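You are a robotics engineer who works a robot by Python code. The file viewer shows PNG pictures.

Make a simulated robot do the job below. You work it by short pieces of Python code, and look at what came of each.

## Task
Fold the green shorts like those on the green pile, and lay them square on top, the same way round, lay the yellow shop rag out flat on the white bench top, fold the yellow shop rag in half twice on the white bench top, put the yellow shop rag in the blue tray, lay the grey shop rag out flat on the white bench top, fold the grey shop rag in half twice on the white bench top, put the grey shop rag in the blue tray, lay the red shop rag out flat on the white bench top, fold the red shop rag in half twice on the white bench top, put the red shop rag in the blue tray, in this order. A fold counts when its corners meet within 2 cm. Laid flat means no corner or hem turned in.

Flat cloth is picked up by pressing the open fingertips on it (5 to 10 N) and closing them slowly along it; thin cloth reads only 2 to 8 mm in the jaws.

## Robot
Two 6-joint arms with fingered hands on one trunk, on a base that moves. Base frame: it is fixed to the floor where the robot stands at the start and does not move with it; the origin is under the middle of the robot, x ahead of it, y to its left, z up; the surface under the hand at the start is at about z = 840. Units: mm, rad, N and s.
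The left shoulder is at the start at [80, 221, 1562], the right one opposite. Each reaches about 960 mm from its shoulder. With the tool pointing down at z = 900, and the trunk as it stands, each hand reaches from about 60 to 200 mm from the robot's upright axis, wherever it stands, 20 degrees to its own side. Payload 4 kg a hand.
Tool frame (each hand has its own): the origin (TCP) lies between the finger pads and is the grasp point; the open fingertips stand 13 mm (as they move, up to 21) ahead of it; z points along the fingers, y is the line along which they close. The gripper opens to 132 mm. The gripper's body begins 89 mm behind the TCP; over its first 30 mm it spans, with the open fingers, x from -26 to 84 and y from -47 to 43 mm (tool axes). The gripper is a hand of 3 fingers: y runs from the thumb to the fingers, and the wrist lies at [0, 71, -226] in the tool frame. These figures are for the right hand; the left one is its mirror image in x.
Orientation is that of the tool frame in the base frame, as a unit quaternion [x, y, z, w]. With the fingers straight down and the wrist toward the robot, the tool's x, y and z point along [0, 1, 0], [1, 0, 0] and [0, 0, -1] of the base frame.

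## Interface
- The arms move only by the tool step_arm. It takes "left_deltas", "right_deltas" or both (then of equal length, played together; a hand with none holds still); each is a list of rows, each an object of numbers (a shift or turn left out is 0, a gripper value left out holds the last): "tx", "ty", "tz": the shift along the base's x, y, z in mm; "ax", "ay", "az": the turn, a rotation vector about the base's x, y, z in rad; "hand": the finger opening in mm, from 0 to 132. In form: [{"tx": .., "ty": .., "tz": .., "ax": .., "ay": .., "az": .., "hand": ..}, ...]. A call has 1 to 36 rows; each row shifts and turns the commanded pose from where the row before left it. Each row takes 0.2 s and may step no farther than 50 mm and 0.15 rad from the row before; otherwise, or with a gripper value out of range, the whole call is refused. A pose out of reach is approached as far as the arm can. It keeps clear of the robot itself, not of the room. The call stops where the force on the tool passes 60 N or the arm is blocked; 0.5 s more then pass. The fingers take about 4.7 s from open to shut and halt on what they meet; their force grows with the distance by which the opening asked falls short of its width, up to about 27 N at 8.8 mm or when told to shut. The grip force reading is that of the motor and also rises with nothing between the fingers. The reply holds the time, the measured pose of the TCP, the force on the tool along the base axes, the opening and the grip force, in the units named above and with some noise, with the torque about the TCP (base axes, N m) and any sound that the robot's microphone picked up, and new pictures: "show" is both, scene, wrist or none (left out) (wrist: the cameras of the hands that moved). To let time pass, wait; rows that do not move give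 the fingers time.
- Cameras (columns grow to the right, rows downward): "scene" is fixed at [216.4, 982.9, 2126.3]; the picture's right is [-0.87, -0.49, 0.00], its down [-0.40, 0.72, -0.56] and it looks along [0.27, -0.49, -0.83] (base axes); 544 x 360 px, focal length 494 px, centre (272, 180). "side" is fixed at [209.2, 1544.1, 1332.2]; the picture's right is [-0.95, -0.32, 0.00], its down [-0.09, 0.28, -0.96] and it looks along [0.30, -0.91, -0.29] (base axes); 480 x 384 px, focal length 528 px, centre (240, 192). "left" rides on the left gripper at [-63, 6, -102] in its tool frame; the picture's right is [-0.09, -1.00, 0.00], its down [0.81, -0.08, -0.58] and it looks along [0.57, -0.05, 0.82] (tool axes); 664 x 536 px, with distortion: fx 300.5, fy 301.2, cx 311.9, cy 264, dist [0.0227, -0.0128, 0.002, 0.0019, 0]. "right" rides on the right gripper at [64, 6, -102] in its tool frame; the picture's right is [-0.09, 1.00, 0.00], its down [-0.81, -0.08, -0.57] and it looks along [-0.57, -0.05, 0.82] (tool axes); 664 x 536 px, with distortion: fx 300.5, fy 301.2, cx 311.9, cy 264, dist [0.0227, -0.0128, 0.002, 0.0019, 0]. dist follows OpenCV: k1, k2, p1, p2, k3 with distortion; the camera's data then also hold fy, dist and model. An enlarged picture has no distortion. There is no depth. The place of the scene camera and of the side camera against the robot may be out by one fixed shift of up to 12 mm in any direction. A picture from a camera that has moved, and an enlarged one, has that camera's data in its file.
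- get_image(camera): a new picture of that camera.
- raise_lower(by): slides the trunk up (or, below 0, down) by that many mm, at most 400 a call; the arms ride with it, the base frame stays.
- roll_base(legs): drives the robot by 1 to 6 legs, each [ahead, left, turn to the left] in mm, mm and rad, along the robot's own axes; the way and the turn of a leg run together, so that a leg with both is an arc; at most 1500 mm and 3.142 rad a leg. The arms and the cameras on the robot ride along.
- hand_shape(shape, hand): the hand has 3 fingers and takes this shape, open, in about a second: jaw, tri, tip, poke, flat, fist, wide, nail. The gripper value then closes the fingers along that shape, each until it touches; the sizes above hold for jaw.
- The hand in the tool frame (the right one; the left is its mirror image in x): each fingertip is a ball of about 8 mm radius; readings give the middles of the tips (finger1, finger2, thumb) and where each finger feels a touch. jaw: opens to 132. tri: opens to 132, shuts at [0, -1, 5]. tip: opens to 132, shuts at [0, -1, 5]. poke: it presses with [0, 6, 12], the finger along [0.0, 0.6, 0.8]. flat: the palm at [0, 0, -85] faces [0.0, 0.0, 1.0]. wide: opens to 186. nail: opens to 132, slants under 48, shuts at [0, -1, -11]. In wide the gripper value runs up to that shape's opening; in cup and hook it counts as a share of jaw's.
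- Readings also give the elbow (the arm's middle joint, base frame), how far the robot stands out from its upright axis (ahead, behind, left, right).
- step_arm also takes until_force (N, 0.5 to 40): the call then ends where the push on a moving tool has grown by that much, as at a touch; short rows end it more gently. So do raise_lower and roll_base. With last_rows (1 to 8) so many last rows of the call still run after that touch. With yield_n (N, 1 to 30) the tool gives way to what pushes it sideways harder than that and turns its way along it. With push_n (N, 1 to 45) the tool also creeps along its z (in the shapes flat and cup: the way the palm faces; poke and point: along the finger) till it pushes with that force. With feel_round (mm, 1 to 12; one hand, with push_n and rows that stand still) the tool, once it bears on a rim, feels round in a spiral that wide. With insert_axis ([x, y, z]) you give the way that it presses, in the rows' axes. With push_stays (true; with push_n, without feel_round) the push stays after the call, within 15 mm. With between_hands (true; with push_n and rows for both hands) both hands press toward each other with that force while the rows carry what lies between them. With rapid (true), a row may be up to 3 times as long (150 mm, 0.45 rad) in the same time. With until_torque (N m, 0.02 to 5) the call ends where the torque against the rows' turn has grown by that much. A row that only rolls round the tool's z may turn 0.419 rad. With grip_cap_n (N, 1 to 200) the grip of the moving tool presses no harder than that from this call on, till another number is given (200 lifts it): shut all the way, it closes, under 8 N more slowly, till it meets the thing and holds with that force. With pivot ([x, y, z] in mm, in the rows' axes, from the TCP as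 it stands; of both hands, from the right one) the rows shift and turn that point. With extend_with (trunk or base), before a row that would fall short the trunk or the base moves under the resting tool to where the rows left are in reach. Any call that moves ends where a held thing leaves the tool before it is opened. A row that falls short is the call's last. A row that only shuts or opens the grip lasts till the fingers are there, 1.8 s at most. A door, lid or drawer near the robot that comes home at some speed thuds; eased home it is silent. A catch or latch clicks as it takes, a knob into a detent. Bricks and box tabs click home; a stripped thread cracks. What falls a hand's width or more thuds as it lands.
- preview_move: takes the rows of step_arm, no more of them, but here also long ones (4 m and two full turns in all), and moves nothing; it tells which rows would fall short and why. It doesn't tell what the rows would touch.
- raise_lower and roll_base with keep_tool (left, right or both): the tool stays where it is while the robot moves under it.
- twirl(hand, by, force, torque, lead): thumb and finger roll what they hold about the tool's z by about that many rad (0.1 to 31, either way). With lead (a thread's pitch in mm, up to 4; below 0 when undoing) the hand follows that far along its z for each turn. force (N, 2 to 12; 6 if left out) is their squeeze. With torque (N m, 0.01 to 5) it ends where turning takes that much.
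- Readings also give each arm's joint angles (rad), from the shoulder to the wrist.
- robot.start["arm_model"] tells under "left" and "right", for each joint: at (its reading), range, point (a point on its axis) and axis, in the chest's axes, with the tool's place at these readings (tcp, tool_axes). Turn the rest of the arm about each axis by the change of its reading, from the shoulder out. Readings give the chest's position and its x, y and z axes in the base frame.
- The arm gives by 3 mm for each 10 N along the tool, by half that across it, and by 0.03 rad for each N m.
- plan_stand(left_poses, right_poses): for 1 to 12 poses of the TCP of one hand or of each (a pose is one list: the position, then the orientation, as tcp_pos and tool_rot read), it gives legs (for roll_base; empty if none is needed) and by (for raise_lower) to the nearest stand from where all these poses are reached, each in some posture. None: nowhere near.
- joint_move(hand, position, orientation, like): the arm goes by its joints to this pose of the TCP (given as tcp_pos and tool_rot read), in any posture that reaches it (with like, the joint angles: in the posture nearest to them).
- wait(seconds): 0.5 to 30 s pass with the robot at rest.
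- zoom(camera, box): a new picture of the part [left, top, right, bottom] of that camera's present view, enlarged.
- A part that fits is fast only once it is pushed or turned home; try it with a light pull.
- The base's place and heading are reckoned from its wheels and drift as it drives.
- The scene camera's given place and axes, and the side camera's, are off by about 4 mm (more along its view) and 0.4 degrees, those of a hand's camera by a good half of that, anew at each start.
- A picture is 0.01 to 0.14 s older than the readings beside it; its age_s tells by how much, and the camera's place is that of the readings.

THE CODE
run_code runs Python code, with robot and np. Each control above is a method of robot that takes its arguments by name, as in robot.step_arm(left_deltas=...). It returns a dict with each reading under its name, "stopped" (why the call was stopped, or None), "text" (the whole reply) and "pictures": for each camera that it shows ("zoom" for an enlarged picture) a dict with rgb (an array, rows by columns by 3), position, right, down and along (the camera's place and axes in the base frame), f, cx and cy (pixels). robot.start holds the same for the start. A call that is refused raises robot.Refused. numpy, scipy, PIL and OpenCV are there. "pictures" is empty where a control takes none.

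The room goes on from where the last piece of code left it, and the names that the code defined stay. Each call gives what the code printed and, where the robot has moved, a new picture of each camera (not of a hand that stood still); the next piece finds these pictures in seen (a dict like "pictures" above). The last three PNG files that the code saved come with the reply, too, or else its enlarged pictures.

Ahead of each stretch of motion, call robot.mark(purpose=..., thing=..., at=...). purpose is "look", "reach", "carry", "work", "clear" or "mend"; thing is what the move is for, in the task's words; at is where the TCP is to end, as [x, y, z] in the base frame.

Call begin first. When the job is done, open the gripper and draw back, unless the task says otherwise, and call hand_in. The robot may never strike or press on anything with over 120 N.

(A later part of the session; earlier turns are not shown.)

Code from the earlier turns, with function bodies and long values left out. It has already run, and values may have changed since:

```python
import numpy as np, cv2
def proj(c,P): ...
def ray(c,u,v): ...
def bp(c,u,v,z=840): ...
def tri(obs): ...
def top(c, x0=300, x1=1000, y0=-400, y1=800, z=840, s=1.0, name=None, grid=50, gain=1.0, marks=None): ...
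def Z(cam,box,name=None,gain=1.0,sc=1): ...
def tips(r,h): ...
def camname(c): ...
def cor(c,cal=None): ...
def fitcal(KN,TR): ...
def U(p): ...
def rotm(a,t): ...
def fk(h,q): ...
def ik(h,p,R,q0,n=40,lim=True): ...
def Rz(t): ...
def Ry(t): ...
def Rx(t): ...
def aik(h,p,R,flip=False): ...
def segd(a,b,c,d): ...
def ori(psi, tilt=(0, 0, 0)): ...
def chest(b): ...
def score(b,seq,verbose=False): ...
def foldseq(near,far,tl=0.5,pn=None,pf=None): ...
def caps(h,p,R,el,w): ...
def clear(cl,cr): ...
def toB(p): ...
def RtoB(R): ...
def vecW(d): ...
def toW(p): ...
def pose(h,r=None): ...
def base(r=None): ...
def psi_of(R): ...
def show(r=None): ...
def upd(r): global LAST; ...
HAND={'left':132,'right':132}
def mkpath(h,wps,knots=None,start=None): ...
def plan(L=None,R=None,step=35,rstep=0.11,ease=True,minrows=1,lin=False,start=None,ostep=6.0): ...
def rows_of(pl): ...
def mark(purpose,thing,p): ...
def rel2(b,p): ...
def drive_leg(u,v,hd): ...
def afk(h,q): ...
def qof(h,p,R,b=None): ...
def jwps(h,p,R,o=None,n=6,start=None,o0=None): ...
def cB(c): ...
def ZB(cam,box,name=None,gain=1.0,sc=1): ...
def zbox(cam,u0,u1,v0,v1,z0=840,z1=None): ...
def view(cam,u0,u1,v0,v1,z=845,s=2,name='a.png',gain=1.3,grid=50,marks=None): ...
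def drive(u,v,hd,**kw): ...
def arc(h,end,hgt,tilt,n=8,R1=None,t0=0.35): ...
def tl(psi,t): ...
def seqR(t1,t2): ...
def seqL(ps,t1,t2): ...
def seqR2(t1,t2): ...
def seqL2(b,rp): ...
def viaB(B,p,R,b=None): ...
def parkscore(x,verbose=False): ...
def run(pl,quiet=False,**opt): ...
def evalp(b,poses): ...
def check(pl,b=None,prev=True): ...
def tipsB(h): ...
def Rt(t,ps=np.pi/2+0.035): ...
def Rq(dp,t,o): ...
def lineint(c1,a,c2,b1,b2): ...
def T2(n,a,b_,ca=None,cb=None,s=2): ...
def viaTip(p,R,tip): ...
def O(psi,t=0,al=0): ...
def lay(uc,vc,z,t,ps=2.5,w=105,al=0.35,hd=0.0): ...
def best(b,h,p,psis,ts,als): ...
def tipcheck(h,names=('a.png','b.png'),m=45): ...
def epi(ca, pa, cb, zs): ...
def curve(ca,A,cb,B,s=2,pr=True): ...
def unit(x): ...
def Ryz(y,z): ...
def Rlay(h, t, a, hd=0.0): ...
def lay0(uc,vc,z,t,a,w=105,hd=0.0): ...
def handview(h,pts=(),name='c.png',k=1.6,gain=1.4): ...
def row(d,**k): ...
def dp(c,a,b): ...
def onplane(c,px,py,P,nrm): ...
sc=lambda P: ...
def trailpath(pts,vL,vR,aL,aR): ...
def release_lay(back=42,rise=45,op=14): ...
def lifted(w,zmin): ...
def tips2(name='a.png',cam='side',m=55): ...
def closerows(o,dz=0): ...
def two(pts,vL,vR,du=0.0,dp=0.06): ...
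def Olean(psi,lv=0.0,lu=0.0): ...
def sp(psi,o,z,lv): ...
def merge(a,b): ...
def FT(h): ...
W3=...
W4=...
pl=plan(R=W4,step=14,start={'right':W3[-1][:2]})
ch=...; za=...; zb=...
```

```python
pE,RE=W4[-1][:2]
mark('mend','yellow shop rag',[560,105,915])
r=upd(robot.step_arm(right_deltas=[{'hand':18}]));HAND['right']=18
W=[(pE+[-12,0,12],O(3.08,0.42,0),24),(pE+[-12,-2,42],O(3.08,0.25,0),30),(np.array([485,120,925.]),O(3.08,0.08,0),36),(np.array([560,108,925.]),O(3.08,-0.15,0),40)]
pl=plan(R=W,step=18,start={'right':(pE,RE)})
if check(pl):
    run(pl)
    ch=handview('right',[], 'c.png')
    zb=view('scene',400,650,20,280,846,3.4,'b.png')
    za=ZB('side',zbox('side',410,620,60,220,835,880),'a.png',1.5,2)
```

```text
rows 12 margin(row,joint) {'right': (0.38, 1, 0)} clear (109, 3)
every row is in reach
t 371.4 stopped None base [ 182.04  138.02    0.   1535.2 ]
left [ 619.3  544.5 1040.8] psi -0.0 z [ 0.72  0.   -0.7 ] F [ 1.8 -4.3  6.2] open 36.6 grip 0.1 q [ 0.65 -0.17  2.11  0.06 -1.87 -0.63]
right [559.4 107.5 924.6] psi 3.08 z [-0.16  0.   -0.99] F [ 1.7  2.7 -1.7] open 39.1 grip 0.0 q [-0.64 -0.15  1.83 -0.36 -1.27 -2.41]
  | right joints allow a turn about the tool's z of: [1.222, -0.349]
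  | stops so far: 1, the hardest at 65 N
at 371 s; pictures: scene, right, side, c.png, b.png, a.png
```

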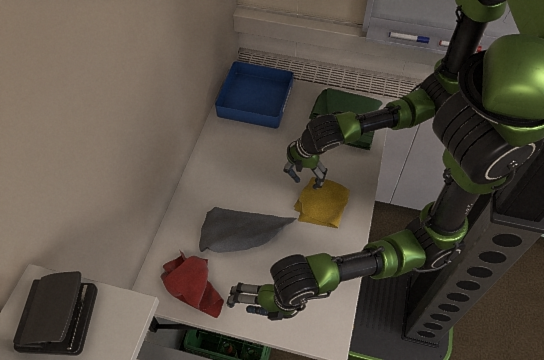

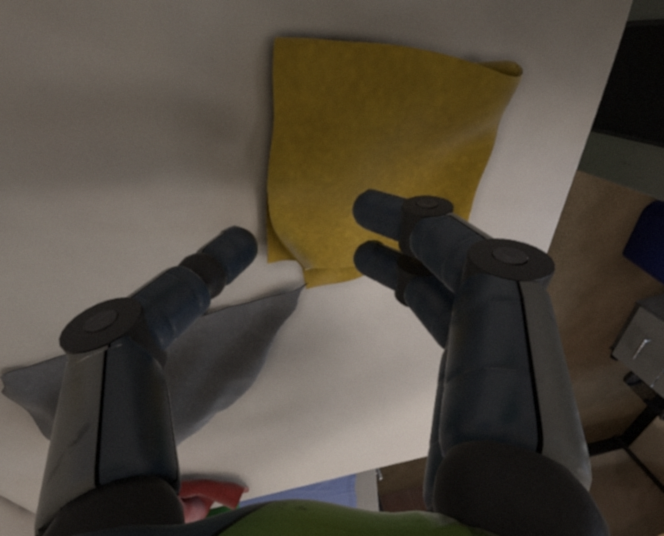

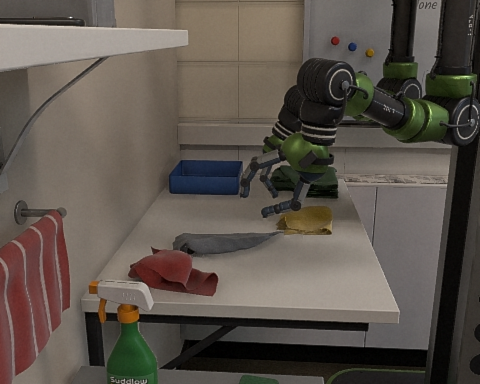

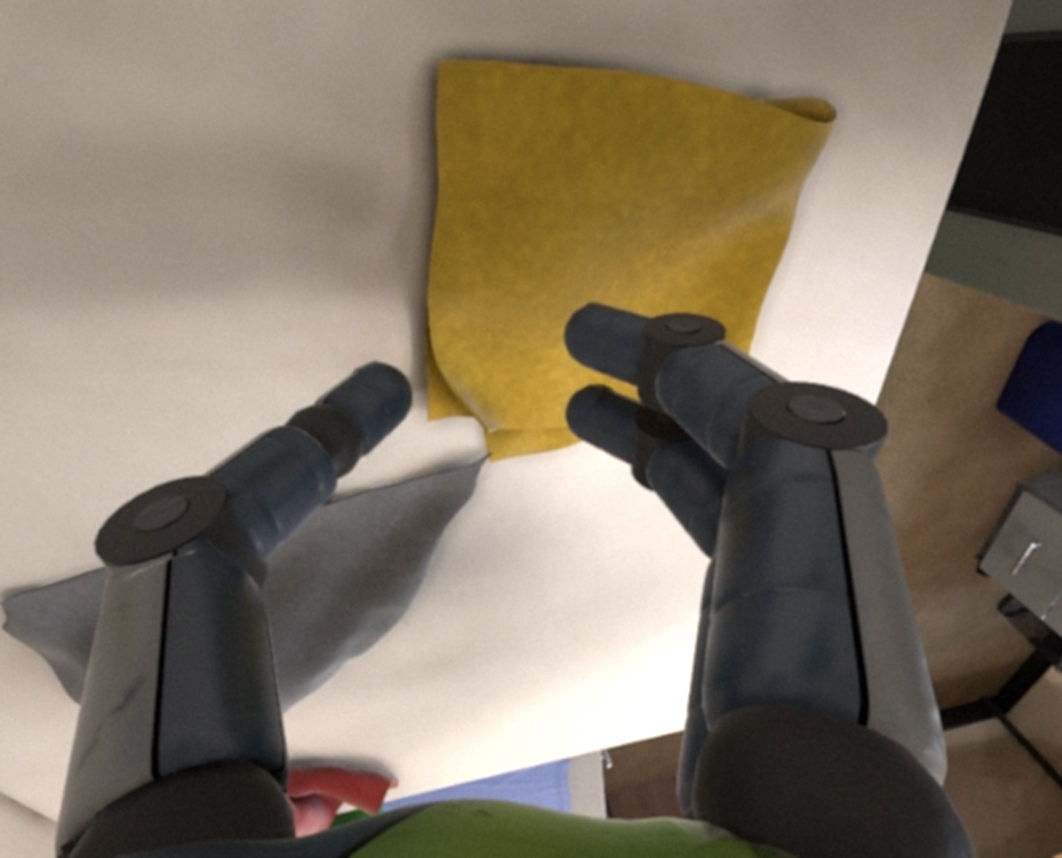

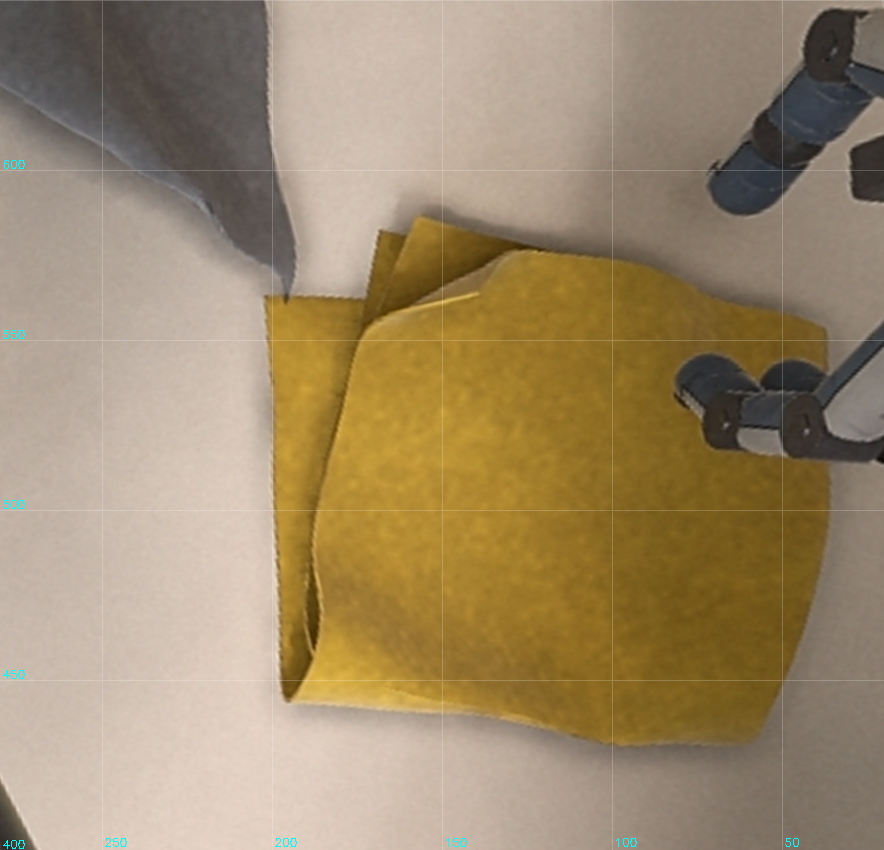

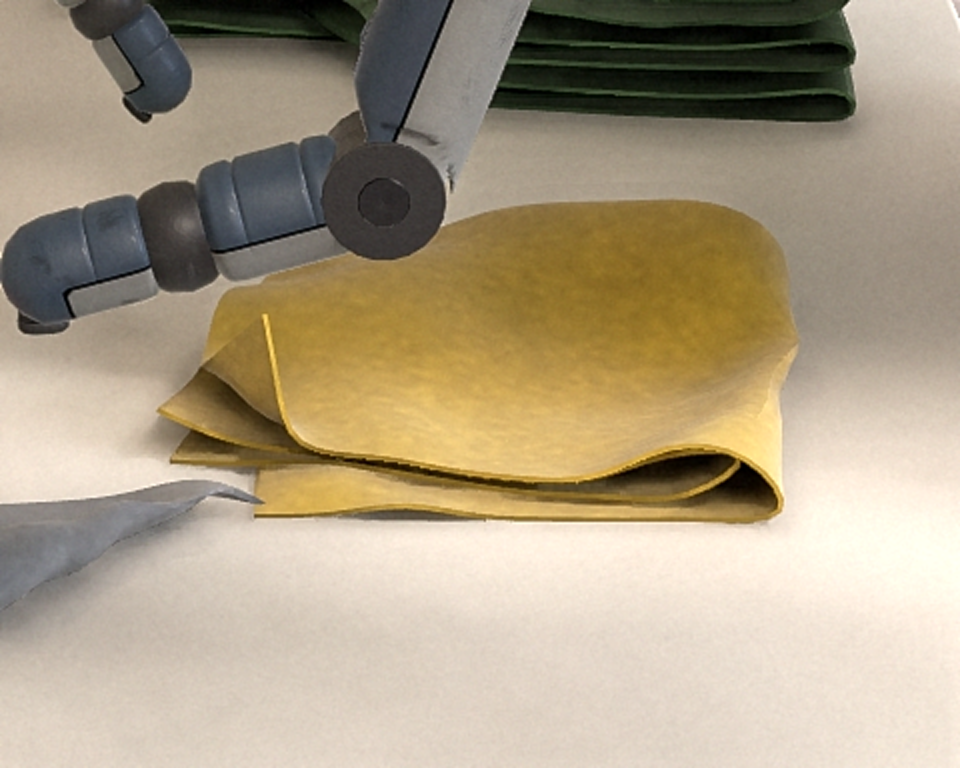

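```python
def VW(c,u1,v1,s,z):
    return lambda x,y:(c,*proj(c,np.array([u1-y/s,v1-x/s,z])))
V=VW(zb,650,280,3.4,846)
print('fold corner',tri([V(827,328),(ch,440/1.6,61/1.6)]))
print('third',tri([V(419,216),(za,159/2,410/2)]),tri([V(419,216),(ch,429/1.6,420/1.6)]))
print('W',tri([V(380,231),(za,171/2,461/2)]))
print('top',tri([V(480,295),(za,265/2,315/2)]))
print('C',tri([V(757,743),(ch,835/1.6,118/1.6)]))
E=np.array([V(x,y)[1:] for x,y in[(827,328),(770,310),(715,297),(680,280),(650,266),(590,257),(520,250)]])
Hc=np.array([(440,61),(436,110),(437,170),(433,220),(428,270),(428,310),(435,355)])/1.6
_=curve(zb,E,ch,Hc)
zc=ZB('right',[250,10,540,240],'a.png',1.8,2)
```

```text
fold corner (array([554.1,  36.6, 845.6]), [0.6, 0.6])
third (array([585.7, 160.9, 853. ]), [0.0, 0.0]) (array([586.9, 158.5, 849.1]), [0.8, 0.8])
W (array([582.5, 166.1, 842.4]), [0.2, 0.2])
top (array([561.2, 156.5, 875.7]), [0.4, 0.4])
C (array([433. ,  69.9, 862.5]), [1.9, 1.9])
[271.989279819805, 41.471407757720016] []
[261.0876165841354, 57.10859635341464] []
[252.05173220250603, 72.69484440774322] []
[243.0570486069743, 82.01948655860765] []
[235.51162710953506, 90.10373174271737] []
[227.29860653513745, 107.91160216610217] []
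[218.89000484211243, 129.2412909815867] []
at 371 s; pictures: a.png
```

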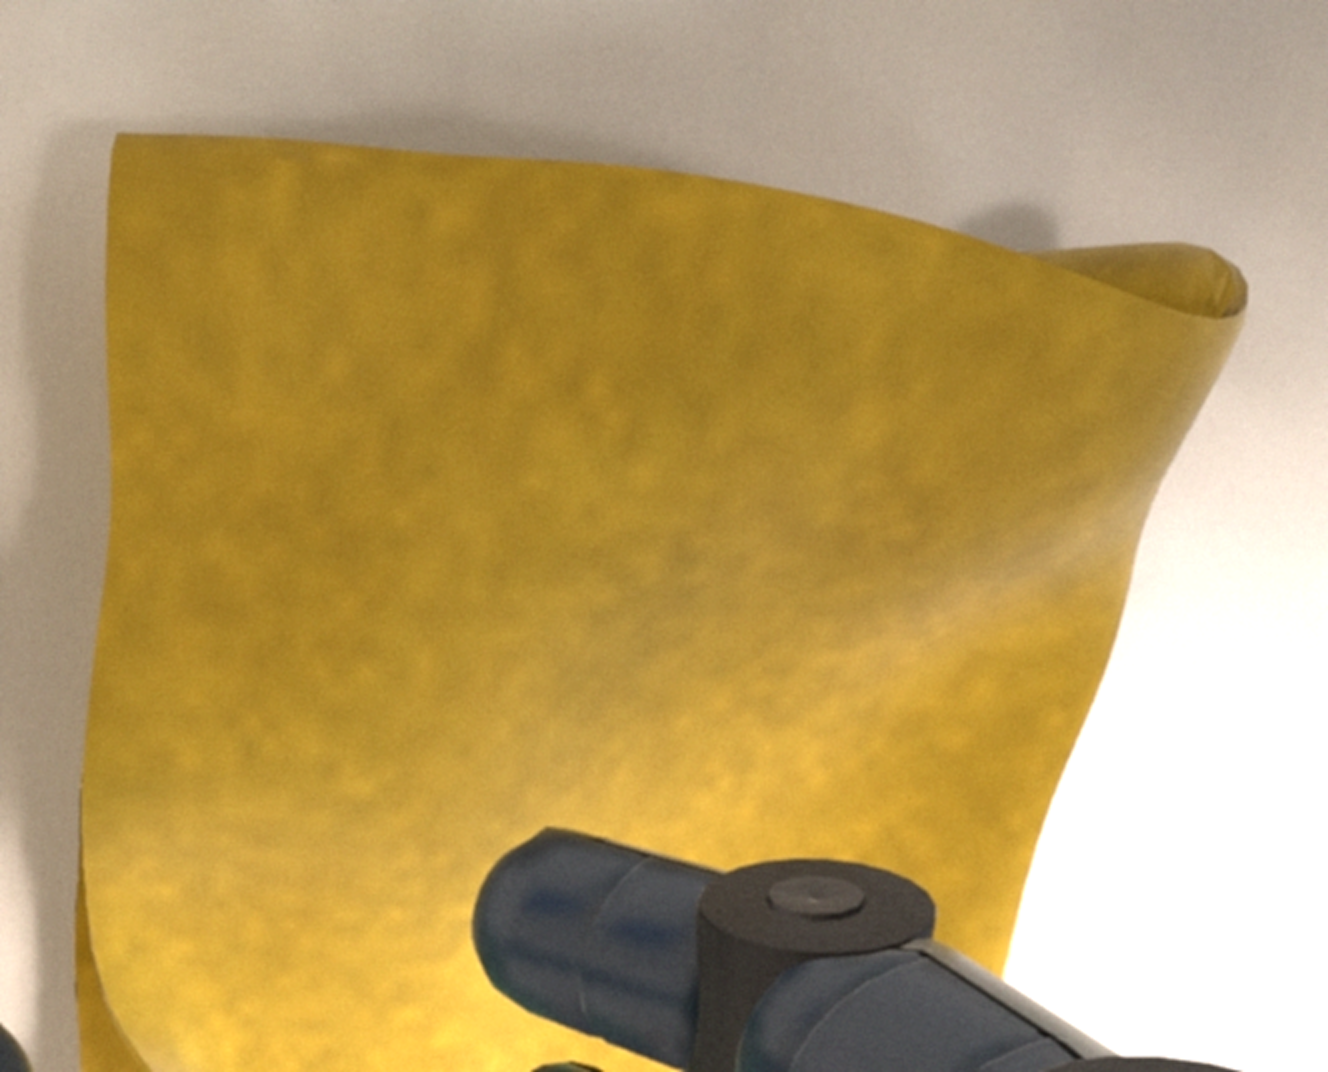

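```python
print('edge pt',tri([V(500,255),(za,203/2,370/2)]))
print('crease near',tri([V(372,325),(za,300/2,437/2)]))
for z in(845,852,860,868):
    c_,px,py=V(650,266);p_=bp(c_,px,py,z);print(z,p_,proj(za,p_)*2)
def Ot(psi,lu,lv):
    return Olean(psi,lv,lu)
for sL,sR in[(0.15,0.1),(0.25,0.1),(0.3,0.15),(0.4,0.0),(0.45,0.05)]:
  out=[]
  for u,z,t in[(560,856,0),(565,1120,0.3),(468,985,0.25),(462,950,0.1),(520,885,0)]:
    o,cl=evalp(base(),{'left':(np.array([u,150,z],float),Ot(np.pi,t,-sL)),'right':(np.array([u,62,z],float),Ot(np.pi,t,sR))})
    out.append((round(cl),round(o['left'][1],2),round(o['right'][1],2)))
  print(sL,sR,out)
print(qof('left',np.array([560,150,856.]),Ot(np.pi,0,-0.3)),qof('right',np.array([560,62,856.]),Ot(np.pi,0,0.1)))
```

```text
edge pt (array([574.8, 138.2, 854.9]), [0.7, 0.7])
crease near (array([553.5, 174.3, 852.4]), [0.4, 0.4])
845 [571.8  88.2 845. ] [216.6440809  338.33624897]
852 [571.2  92.6 852. ] [219.90281273 317.6372996 ]
860 [570.5  97.7 860. ] [223.72234322 293.85596576]
868 [569.7 102.8 868. ] [227.99350996 269.84178003]
0.15 0.1 [(26, np.float64(0.72), np.float64(0.54)), (25, np.float64(0.17), np.float64(0.09)), (25, np.float64(0.4), np.float64(0.33)), (26, np.float64(0.47), np.float64(0.4)), (26, np.float64(0.74), np.float64(0.62))]
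0.25 0.1 [(35, np.float64(0.68), np.float64(0.54)), (35, np.float64(0.15), np.float64(0.09)), (35, np.float64(0.38), np.float64(0.33)), (35, np.float64(0.46), np.float64(0.4)), (35, np.float64(0.73), np.float64(0.62))]
0.3 0.15 [(36, np.float64(0.64), np.float64(0.49)), (36, np.float64(0.14), np.float64(0.08)), (36, np.float64(0.38), np.float64(0.32)), (36, np.float64(0.45), np.float64(0.4)), (36, np.float64(0.73), np.float64(0.58))]
0.4 0.0 [(36, np.float64(0.51), np.float64(0.61)), (36, np.float64(0.13), np.float64(0.12)), (36, np.float64(0.38), np.float64(0.35)), (36, np.float64(0.45), np.float64(0.42)), (36, np.float64(0.64), np.float64(0.68))]
0.45 0.05 [(37, np.float64(0.43), np.float64(0.58)), (37, np.float64(0.13), np.float64(0.1)), (37, np.float64(0.38), np.float64(0.33)), (37, np.float64(0.46), np.float64(0.41)), (37, np.float64(0.57), np.float64(0.65))]
[-0.5451666  -0.26205213  1.66922242 -0.22375537 -0.68036583 -2.36601534] [-0.48593202 -0.29173065  1.72123794 -0.3345348  -0.78787629 -2.46065874]
at 371 s; pictures: none, as the robot has not moved
```

```python
def Oh(psi,ly,lx):
    # hand at psi; ly: lean toward the finger side (+) ; lx: lean toward heading psi-pi/2
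    y=np.array([np.cos(psi),np.sin(psi)]);x=np.array([np.sin(psi),-np.cos(psi)])
    l=ly*y+lx*x;return Olean(psi,l[1],l[0])
psE=np.pi-0.26
RLg=Oh(psE,0.03,-0.22);RRg=Oh(psE,0.08,0.1)
print(np.round(RLg[:,2],2),np.round(RRg[:,2],2))
yE=np.array([np.cos(psE),np.sin(psE),0])
pLg=np.array([581,141,858.5])+yE*9.5
pRg=np.array([561.5,63,852.5])+yE*14
print(pLg,pRg)
hL=pLg+[0,0,34];hR=pRg+[0,0,40]
WL=jwps('left',hL+[0,12,30],RLg,30,8)+[(hL,RLg,30)]
print([np.round(w[0]) for w in WL])
plL=plan(L=WL,step=35,rstep=0.135)
plR=plan(R=[(hR,RRg,31)],minrows=8,start={'right':W[-1][:2]})
pl=merge(plL,plR);ok=check(pl)
print(evalp(base(),{'left':(pLg,RLg),'right':(pRg,RRg)}))
```

```text
[-0.08 -0.2  -0.98] [-0.05  0.12 -0.99]
[571.81929521 143.44226524 858.5       ] [547.97054031  66.59912773 852.5       ]
[array([ 649.,  476., 1034.]), array([ 661.,  407., 1024.]), array([ 656.,  343., 1010.]), array([641., 288., 994.]), array([621., 244., 975.]), array([601., 209., 956.]), array([584., 181., 938.]), array([572., 155., 922.]), array([572., 143., 892.])]
rows 28 margin(row,joint) {'left': (0.15, 0, 4), 'right': (0.59, 0, 5)} clear (27, 28)
every row is in reach
({'left': (array([-0.51363698, -0.18152805,  1.626802  ,  0.01251704, -0.74772015,
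       -2.81437524]), np.float64(0.1875947646392242), np.float64(1160.0226733386176)), 'right': (array([-0.54232239, -0.26428885,  1.70340149, -0.45296742, -0.97393293,
       -2.1347477 ]), np.float64(0.6870478232557112), np.float64(1163.311888229347))}, 27.418005720452626)
at 371 s; pictures: scene, side
```

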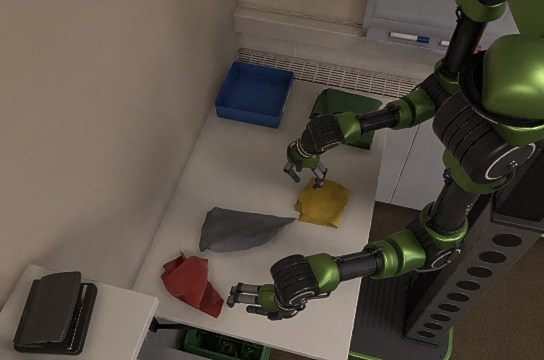

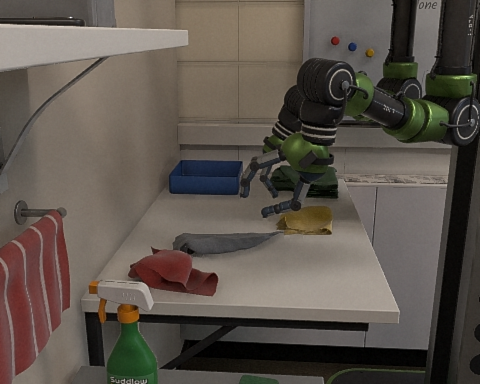

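```python
RLg=Oh(psE,0.13,-0.22);pLg[2]=858.7
hL=pLg+[0,0,34]
WL=jwps('left',hL+[0,12,30],RLg,30,8)+[(hL,RLg,30)]
plL=plan(L=WL,step=35,rstep=0.135)
pl=merge(plL,plR)
if check(pl):
    mark('mend','yellow shop rag',pLg)
    run(pl)
    cl_=handview('left',[(586,160,851),(582.5,166,842),(574.8,138.2,854.9),(561.2,156.5,875.7)], 'a.png')
    ch=handview('right',[(554.1,36.6,845.6),(561.5,63,845)], 'c.png')
    za=ZB('side',zbox('side',480,640,60,220,835,900),'b.png',1.5,2)
```

```text
rows 28 margin(row,joint) {'left': (0.13, 26, 5), 'right': (0.59, 0, 5)} clear (28, 28)
every row is in reach
t 378.2 stopped None base [ 182.01  137.1     0.   1535.2 ]
left [571.4 144.  892. ] psi 2.87 z [-0.18 -0.18 -0.97] F [ 1.3 -7.  14. ] open 29.7 grip 0.0 q [-0.5  -0.15  1.72  0.05 -0.97 -2.84]
right [548.2  65.  892.8] psi 2.88 z [-0.05  0.12 -0.99] F [ 2.4  2.4 -1.5] open 31.1 grip 0.1 q [-0.55 -0.29  1.85 -0.42 -1.08 -2.19]
  | left joints allow a turn about the tool's z of: [0.0, -1.92]
  | right joints allow a turn about the tool's z of: [1.396, -0.524]
  | stops so far: 1, the hardest at 65 N
at 378 s; pictures: scene, right, left, side, a.png, c.png, b.png
```

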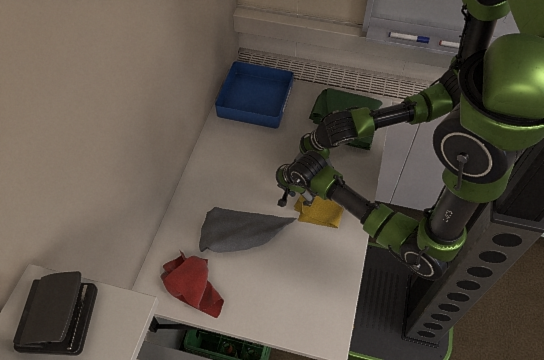

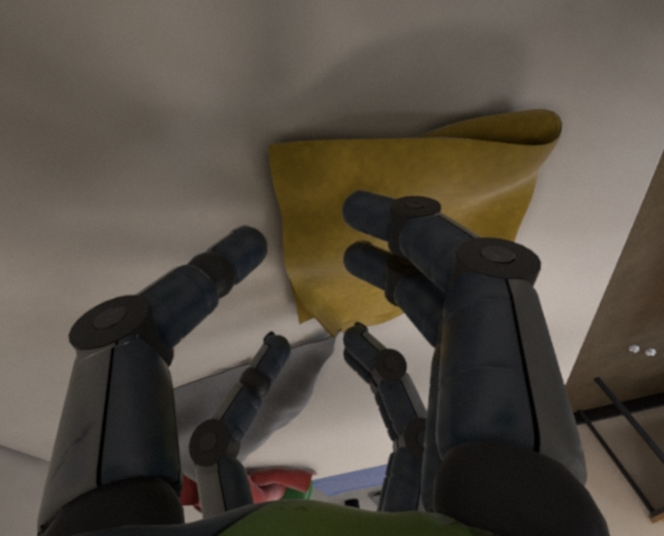

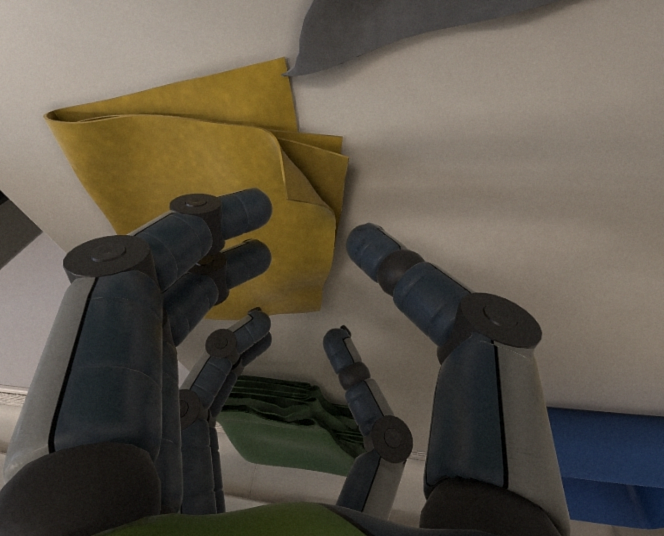

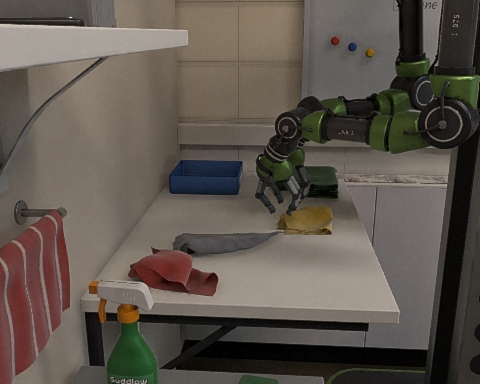

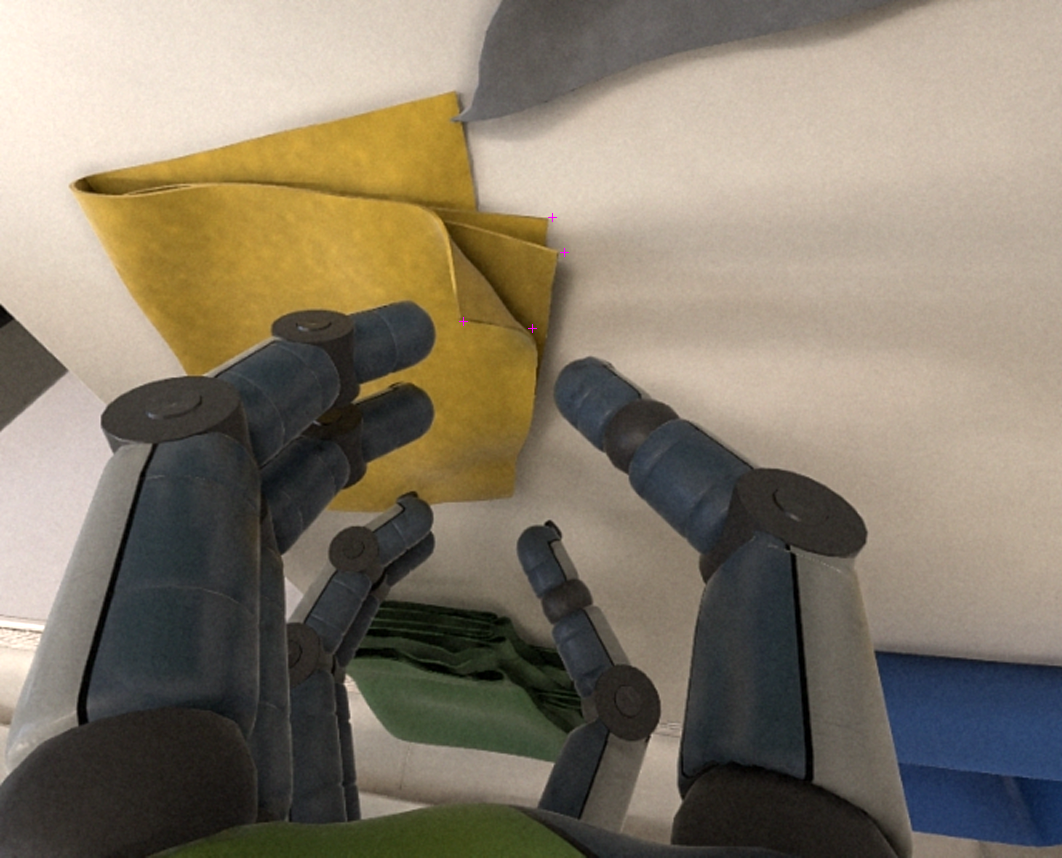

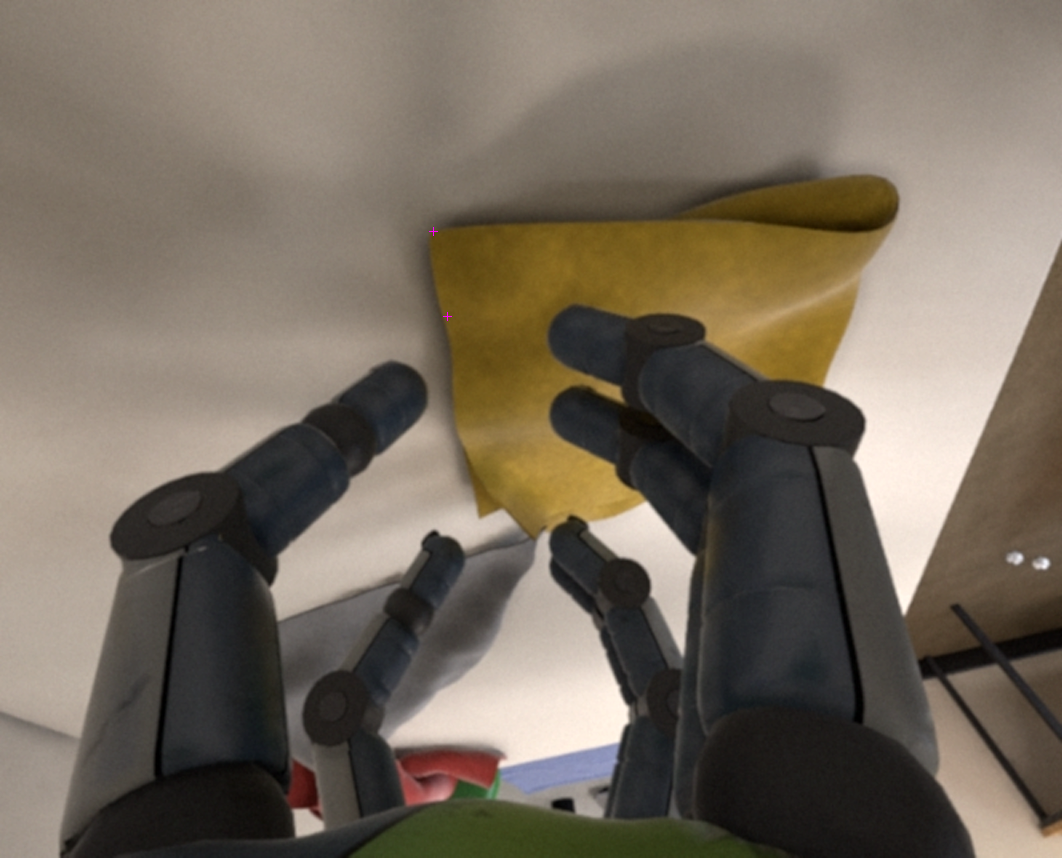

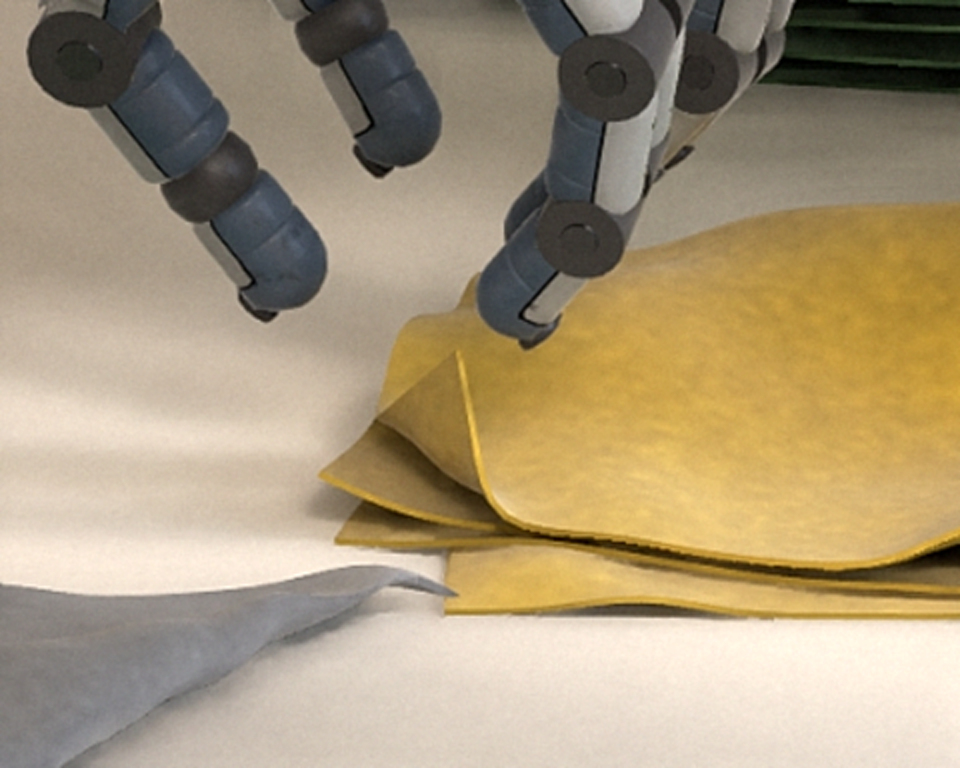

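```python
FR0,TR0=FT('right');FL0,TL0=FT('left')
pLg=pLg+[-1.5,0,1.3]
pl=plan(L=[(pLg,RLg,30)],R=[(pRg,RRg,31)],step=9,start={'left':(hL,RLg),'right':(hR,RRg)})
run(pl)
print(FT('right')[0]-FR0,FT('right')[1]-TR0,FT('left')[0]-FL0,tipsB('left'),tipsB('right'))
cl_=ZB('left',[200,120,440,313],'a.png',1.6,1.6)
ch=ZB('right',[180,100,460,326],'c.png',2.0,1.6)
za=ZB('side',zbox('side',520,620,120,180,835,885),'b.png',1.5,2)
```

```text
t 379.9 stopped None base [ 181.09  137.13    0.   1535.4 ]
left [569.5 144.1 859.6] psi 2.87 z [-0.18 -0.18 -0.97] F [ 2.6 -7.  14.3] open 29.7 grip 0.0 q [-0.5  -0.14  1.61  0.06 -0.87 -2.84]
right [548.2  65.6 855.9] psi 2.88 z [-0.05  0.12 -0.99] F [2.1 1.2 7.1] open 31.5 grip 0.1 q [-0.55 -0.28  1.73 -0.45 -0.98 -2.13]
  | right_touch: [-, -, [5.7, -25.8, 13.6]]
  | left joints allow a turn about the tool's z of: [0.0, -2.094]
  | right joints allow a turn about the tool's z of: [1.745, -0.524]
  | stops so far: 1, the hardest at 65 N
[-0.29897712 -1.16215863  8.6       ] [ 0.05284373 -0.07554826  0.        ] [1.35866422 0.06349433 0.3       ] [[549.29081101 160.67802662 855.12262639]
 [543.55508647 137.99453567 860.01555006]
 [591.60349577 136.73591673 851.85122265]] [[521.70608534  60.60801716 850.83189582]
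 [527.66064626  83.63821063 854.1187473 ]
 [571.3196955   60.42526796 850.26949908]]
at 380 s; pictures: scene, right, left, side, a.png, c.png, b.png
```

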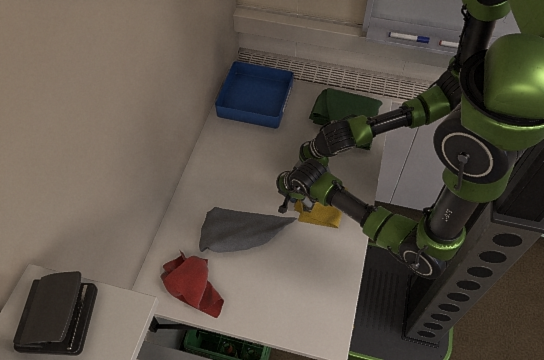

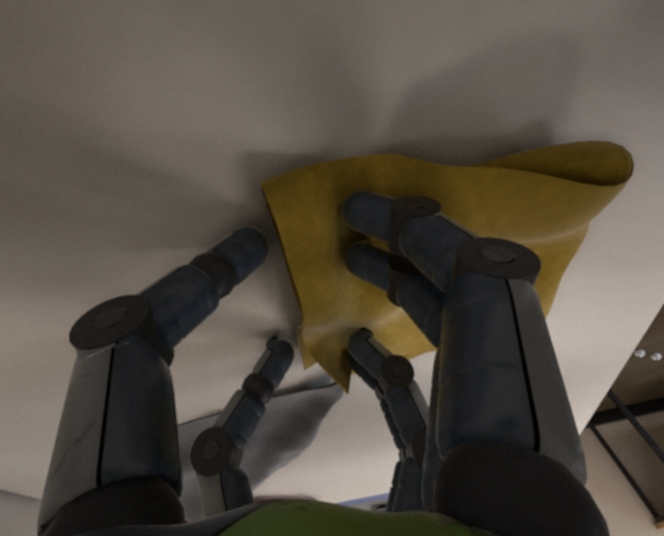

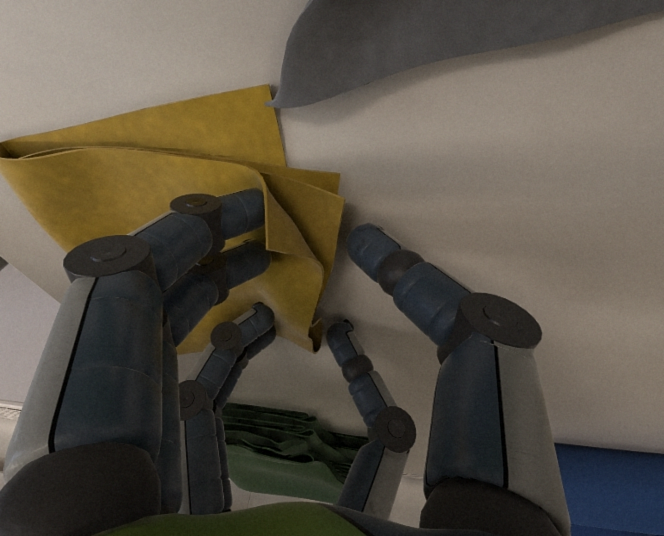

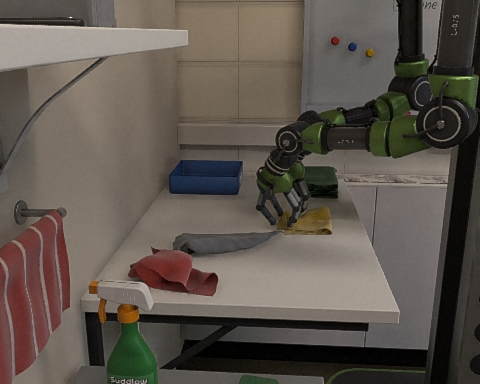

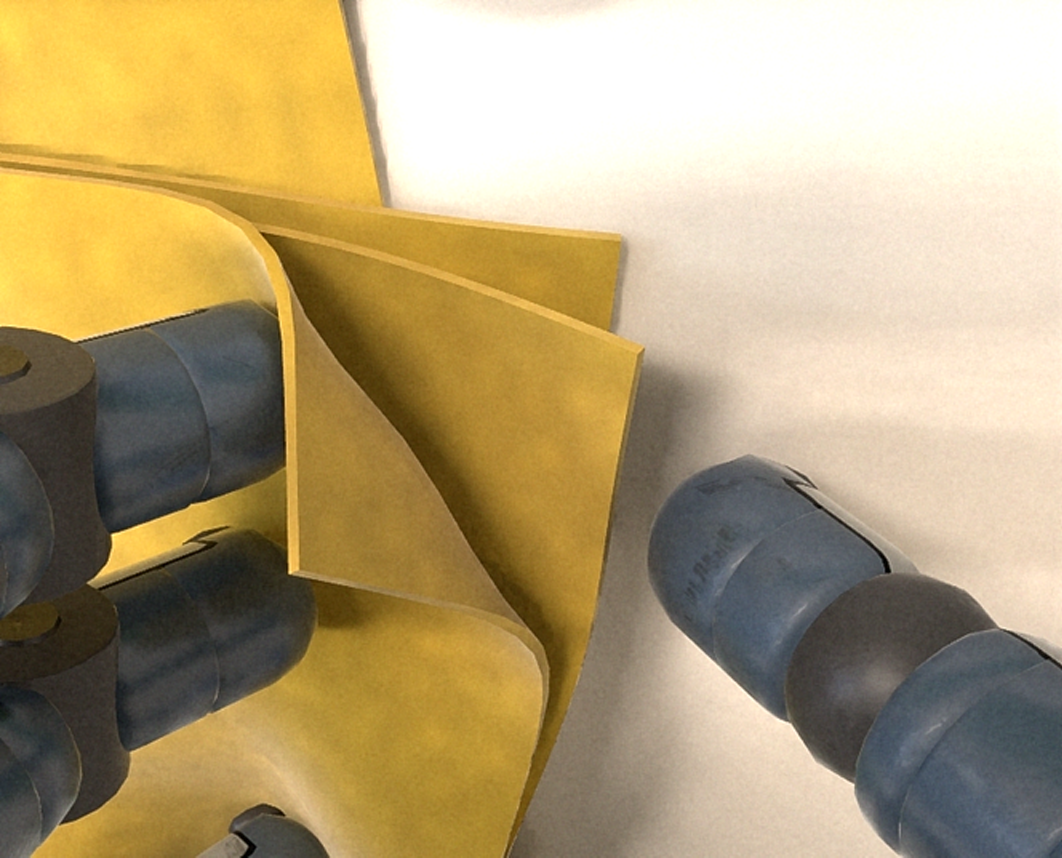

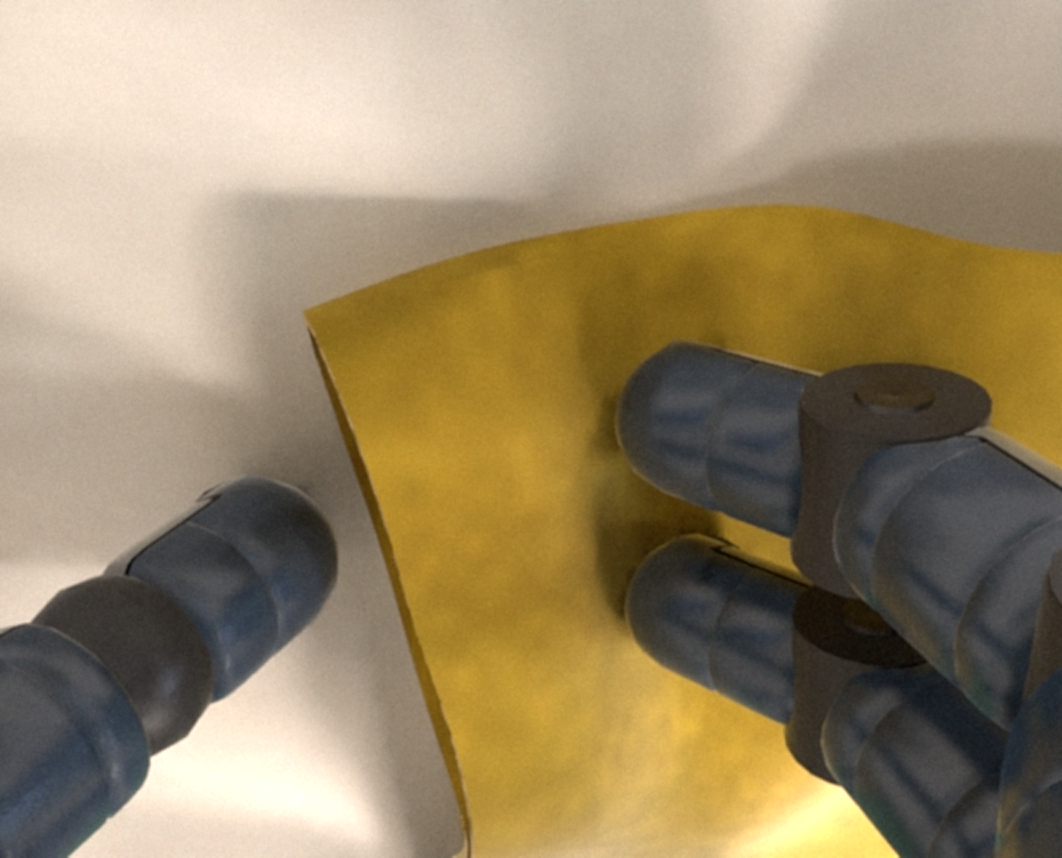

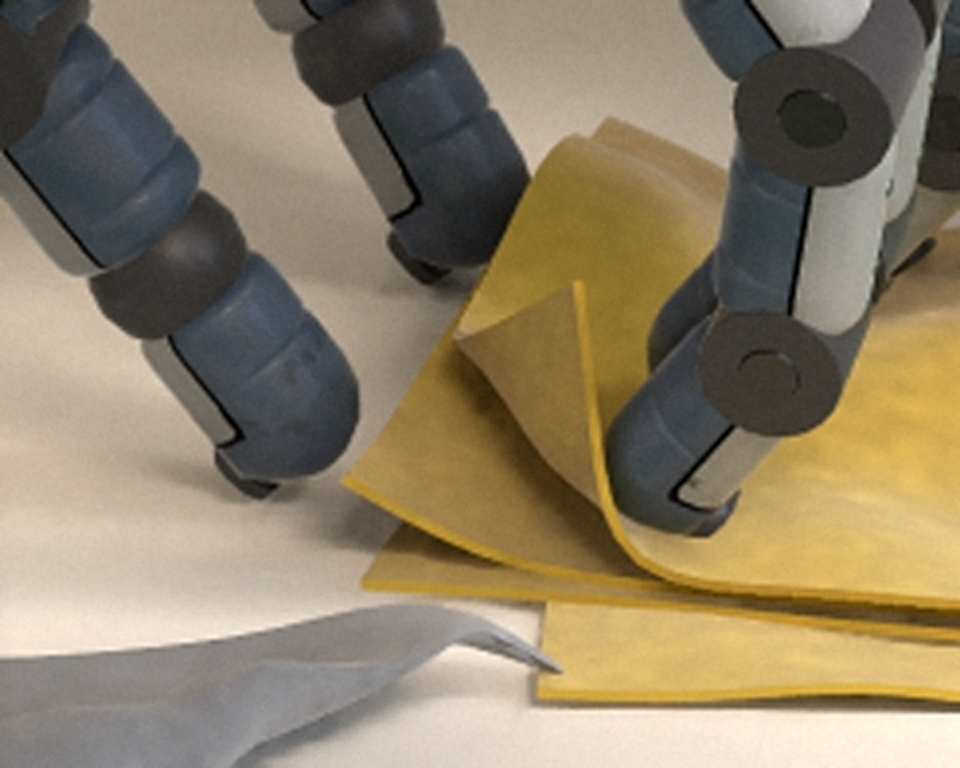

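```python
dL=RLg[:,1]*13+[0,0,1.0];dR=RRg[:,1]*13+[0,0,1.2]
rl=[row(dL/5+([0,0,1.2] if i==0 else 0),**({'hand':0} if i==0 else {})) for i in range(5)]+[{},{}]
rr=[row(dR/5+([0,0,0.8] if i==0 else 0),**({'hand':0} if i==0 else {})) for i in range(5)]+[{},{}]
print(rl[0])
r=upd(robot.step_arm(left_deltas=rl,right_deltas=rr,grip_cap_n=10));HAND['left']=HAND['right']=0
show()
cL=pLg+dL+[0,0,1.2];cR=pRg+dR+[0,0,0.8]
cl_=ZB('left',[200,120,440,313],'a.png',1.6,1.6)
ch=ZB('right',[180,100,460,326],'c.png',2.0,1.6)
za=ZB('side',zbox('side',510,610,120,180,835,885),'b.png',1.5,2)
```

```text
{'tx': -2.58, 'ty': 0.06, 'tz': 1.73, 'hand': 0}
t 382.0 stopped None base [ 181.12  137.23    0.   1535.2 ]
left [557.3 147.6 863.7] psi 2.87 z [-0.18 -0.18 -0.97] F [ 2.2 -7.2 14.9] open 0.0 grip 10.5 q [-0.51 -0.18  1.66  0.05 -0.88 -2.83]
right [535.   68.8 857.8] psi 2.88 z [-0.05  0.12 -0.99] F [1.5 2.4 3.5] open 0.0 grip 10.0 q [-0.58 -0.3   1.75 -0.47 -1.   -2.1 ]
  | left joints allow a turn about the tool's z of: [0.0, -2.094]
  | right joints allow a turn about the tool's z of: [1.745, -0.524]
  | stops so far: 1, the hardest at 65 N
at 382 s; pictures: scene, right, left, side, a.png, c.png, b.png
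```

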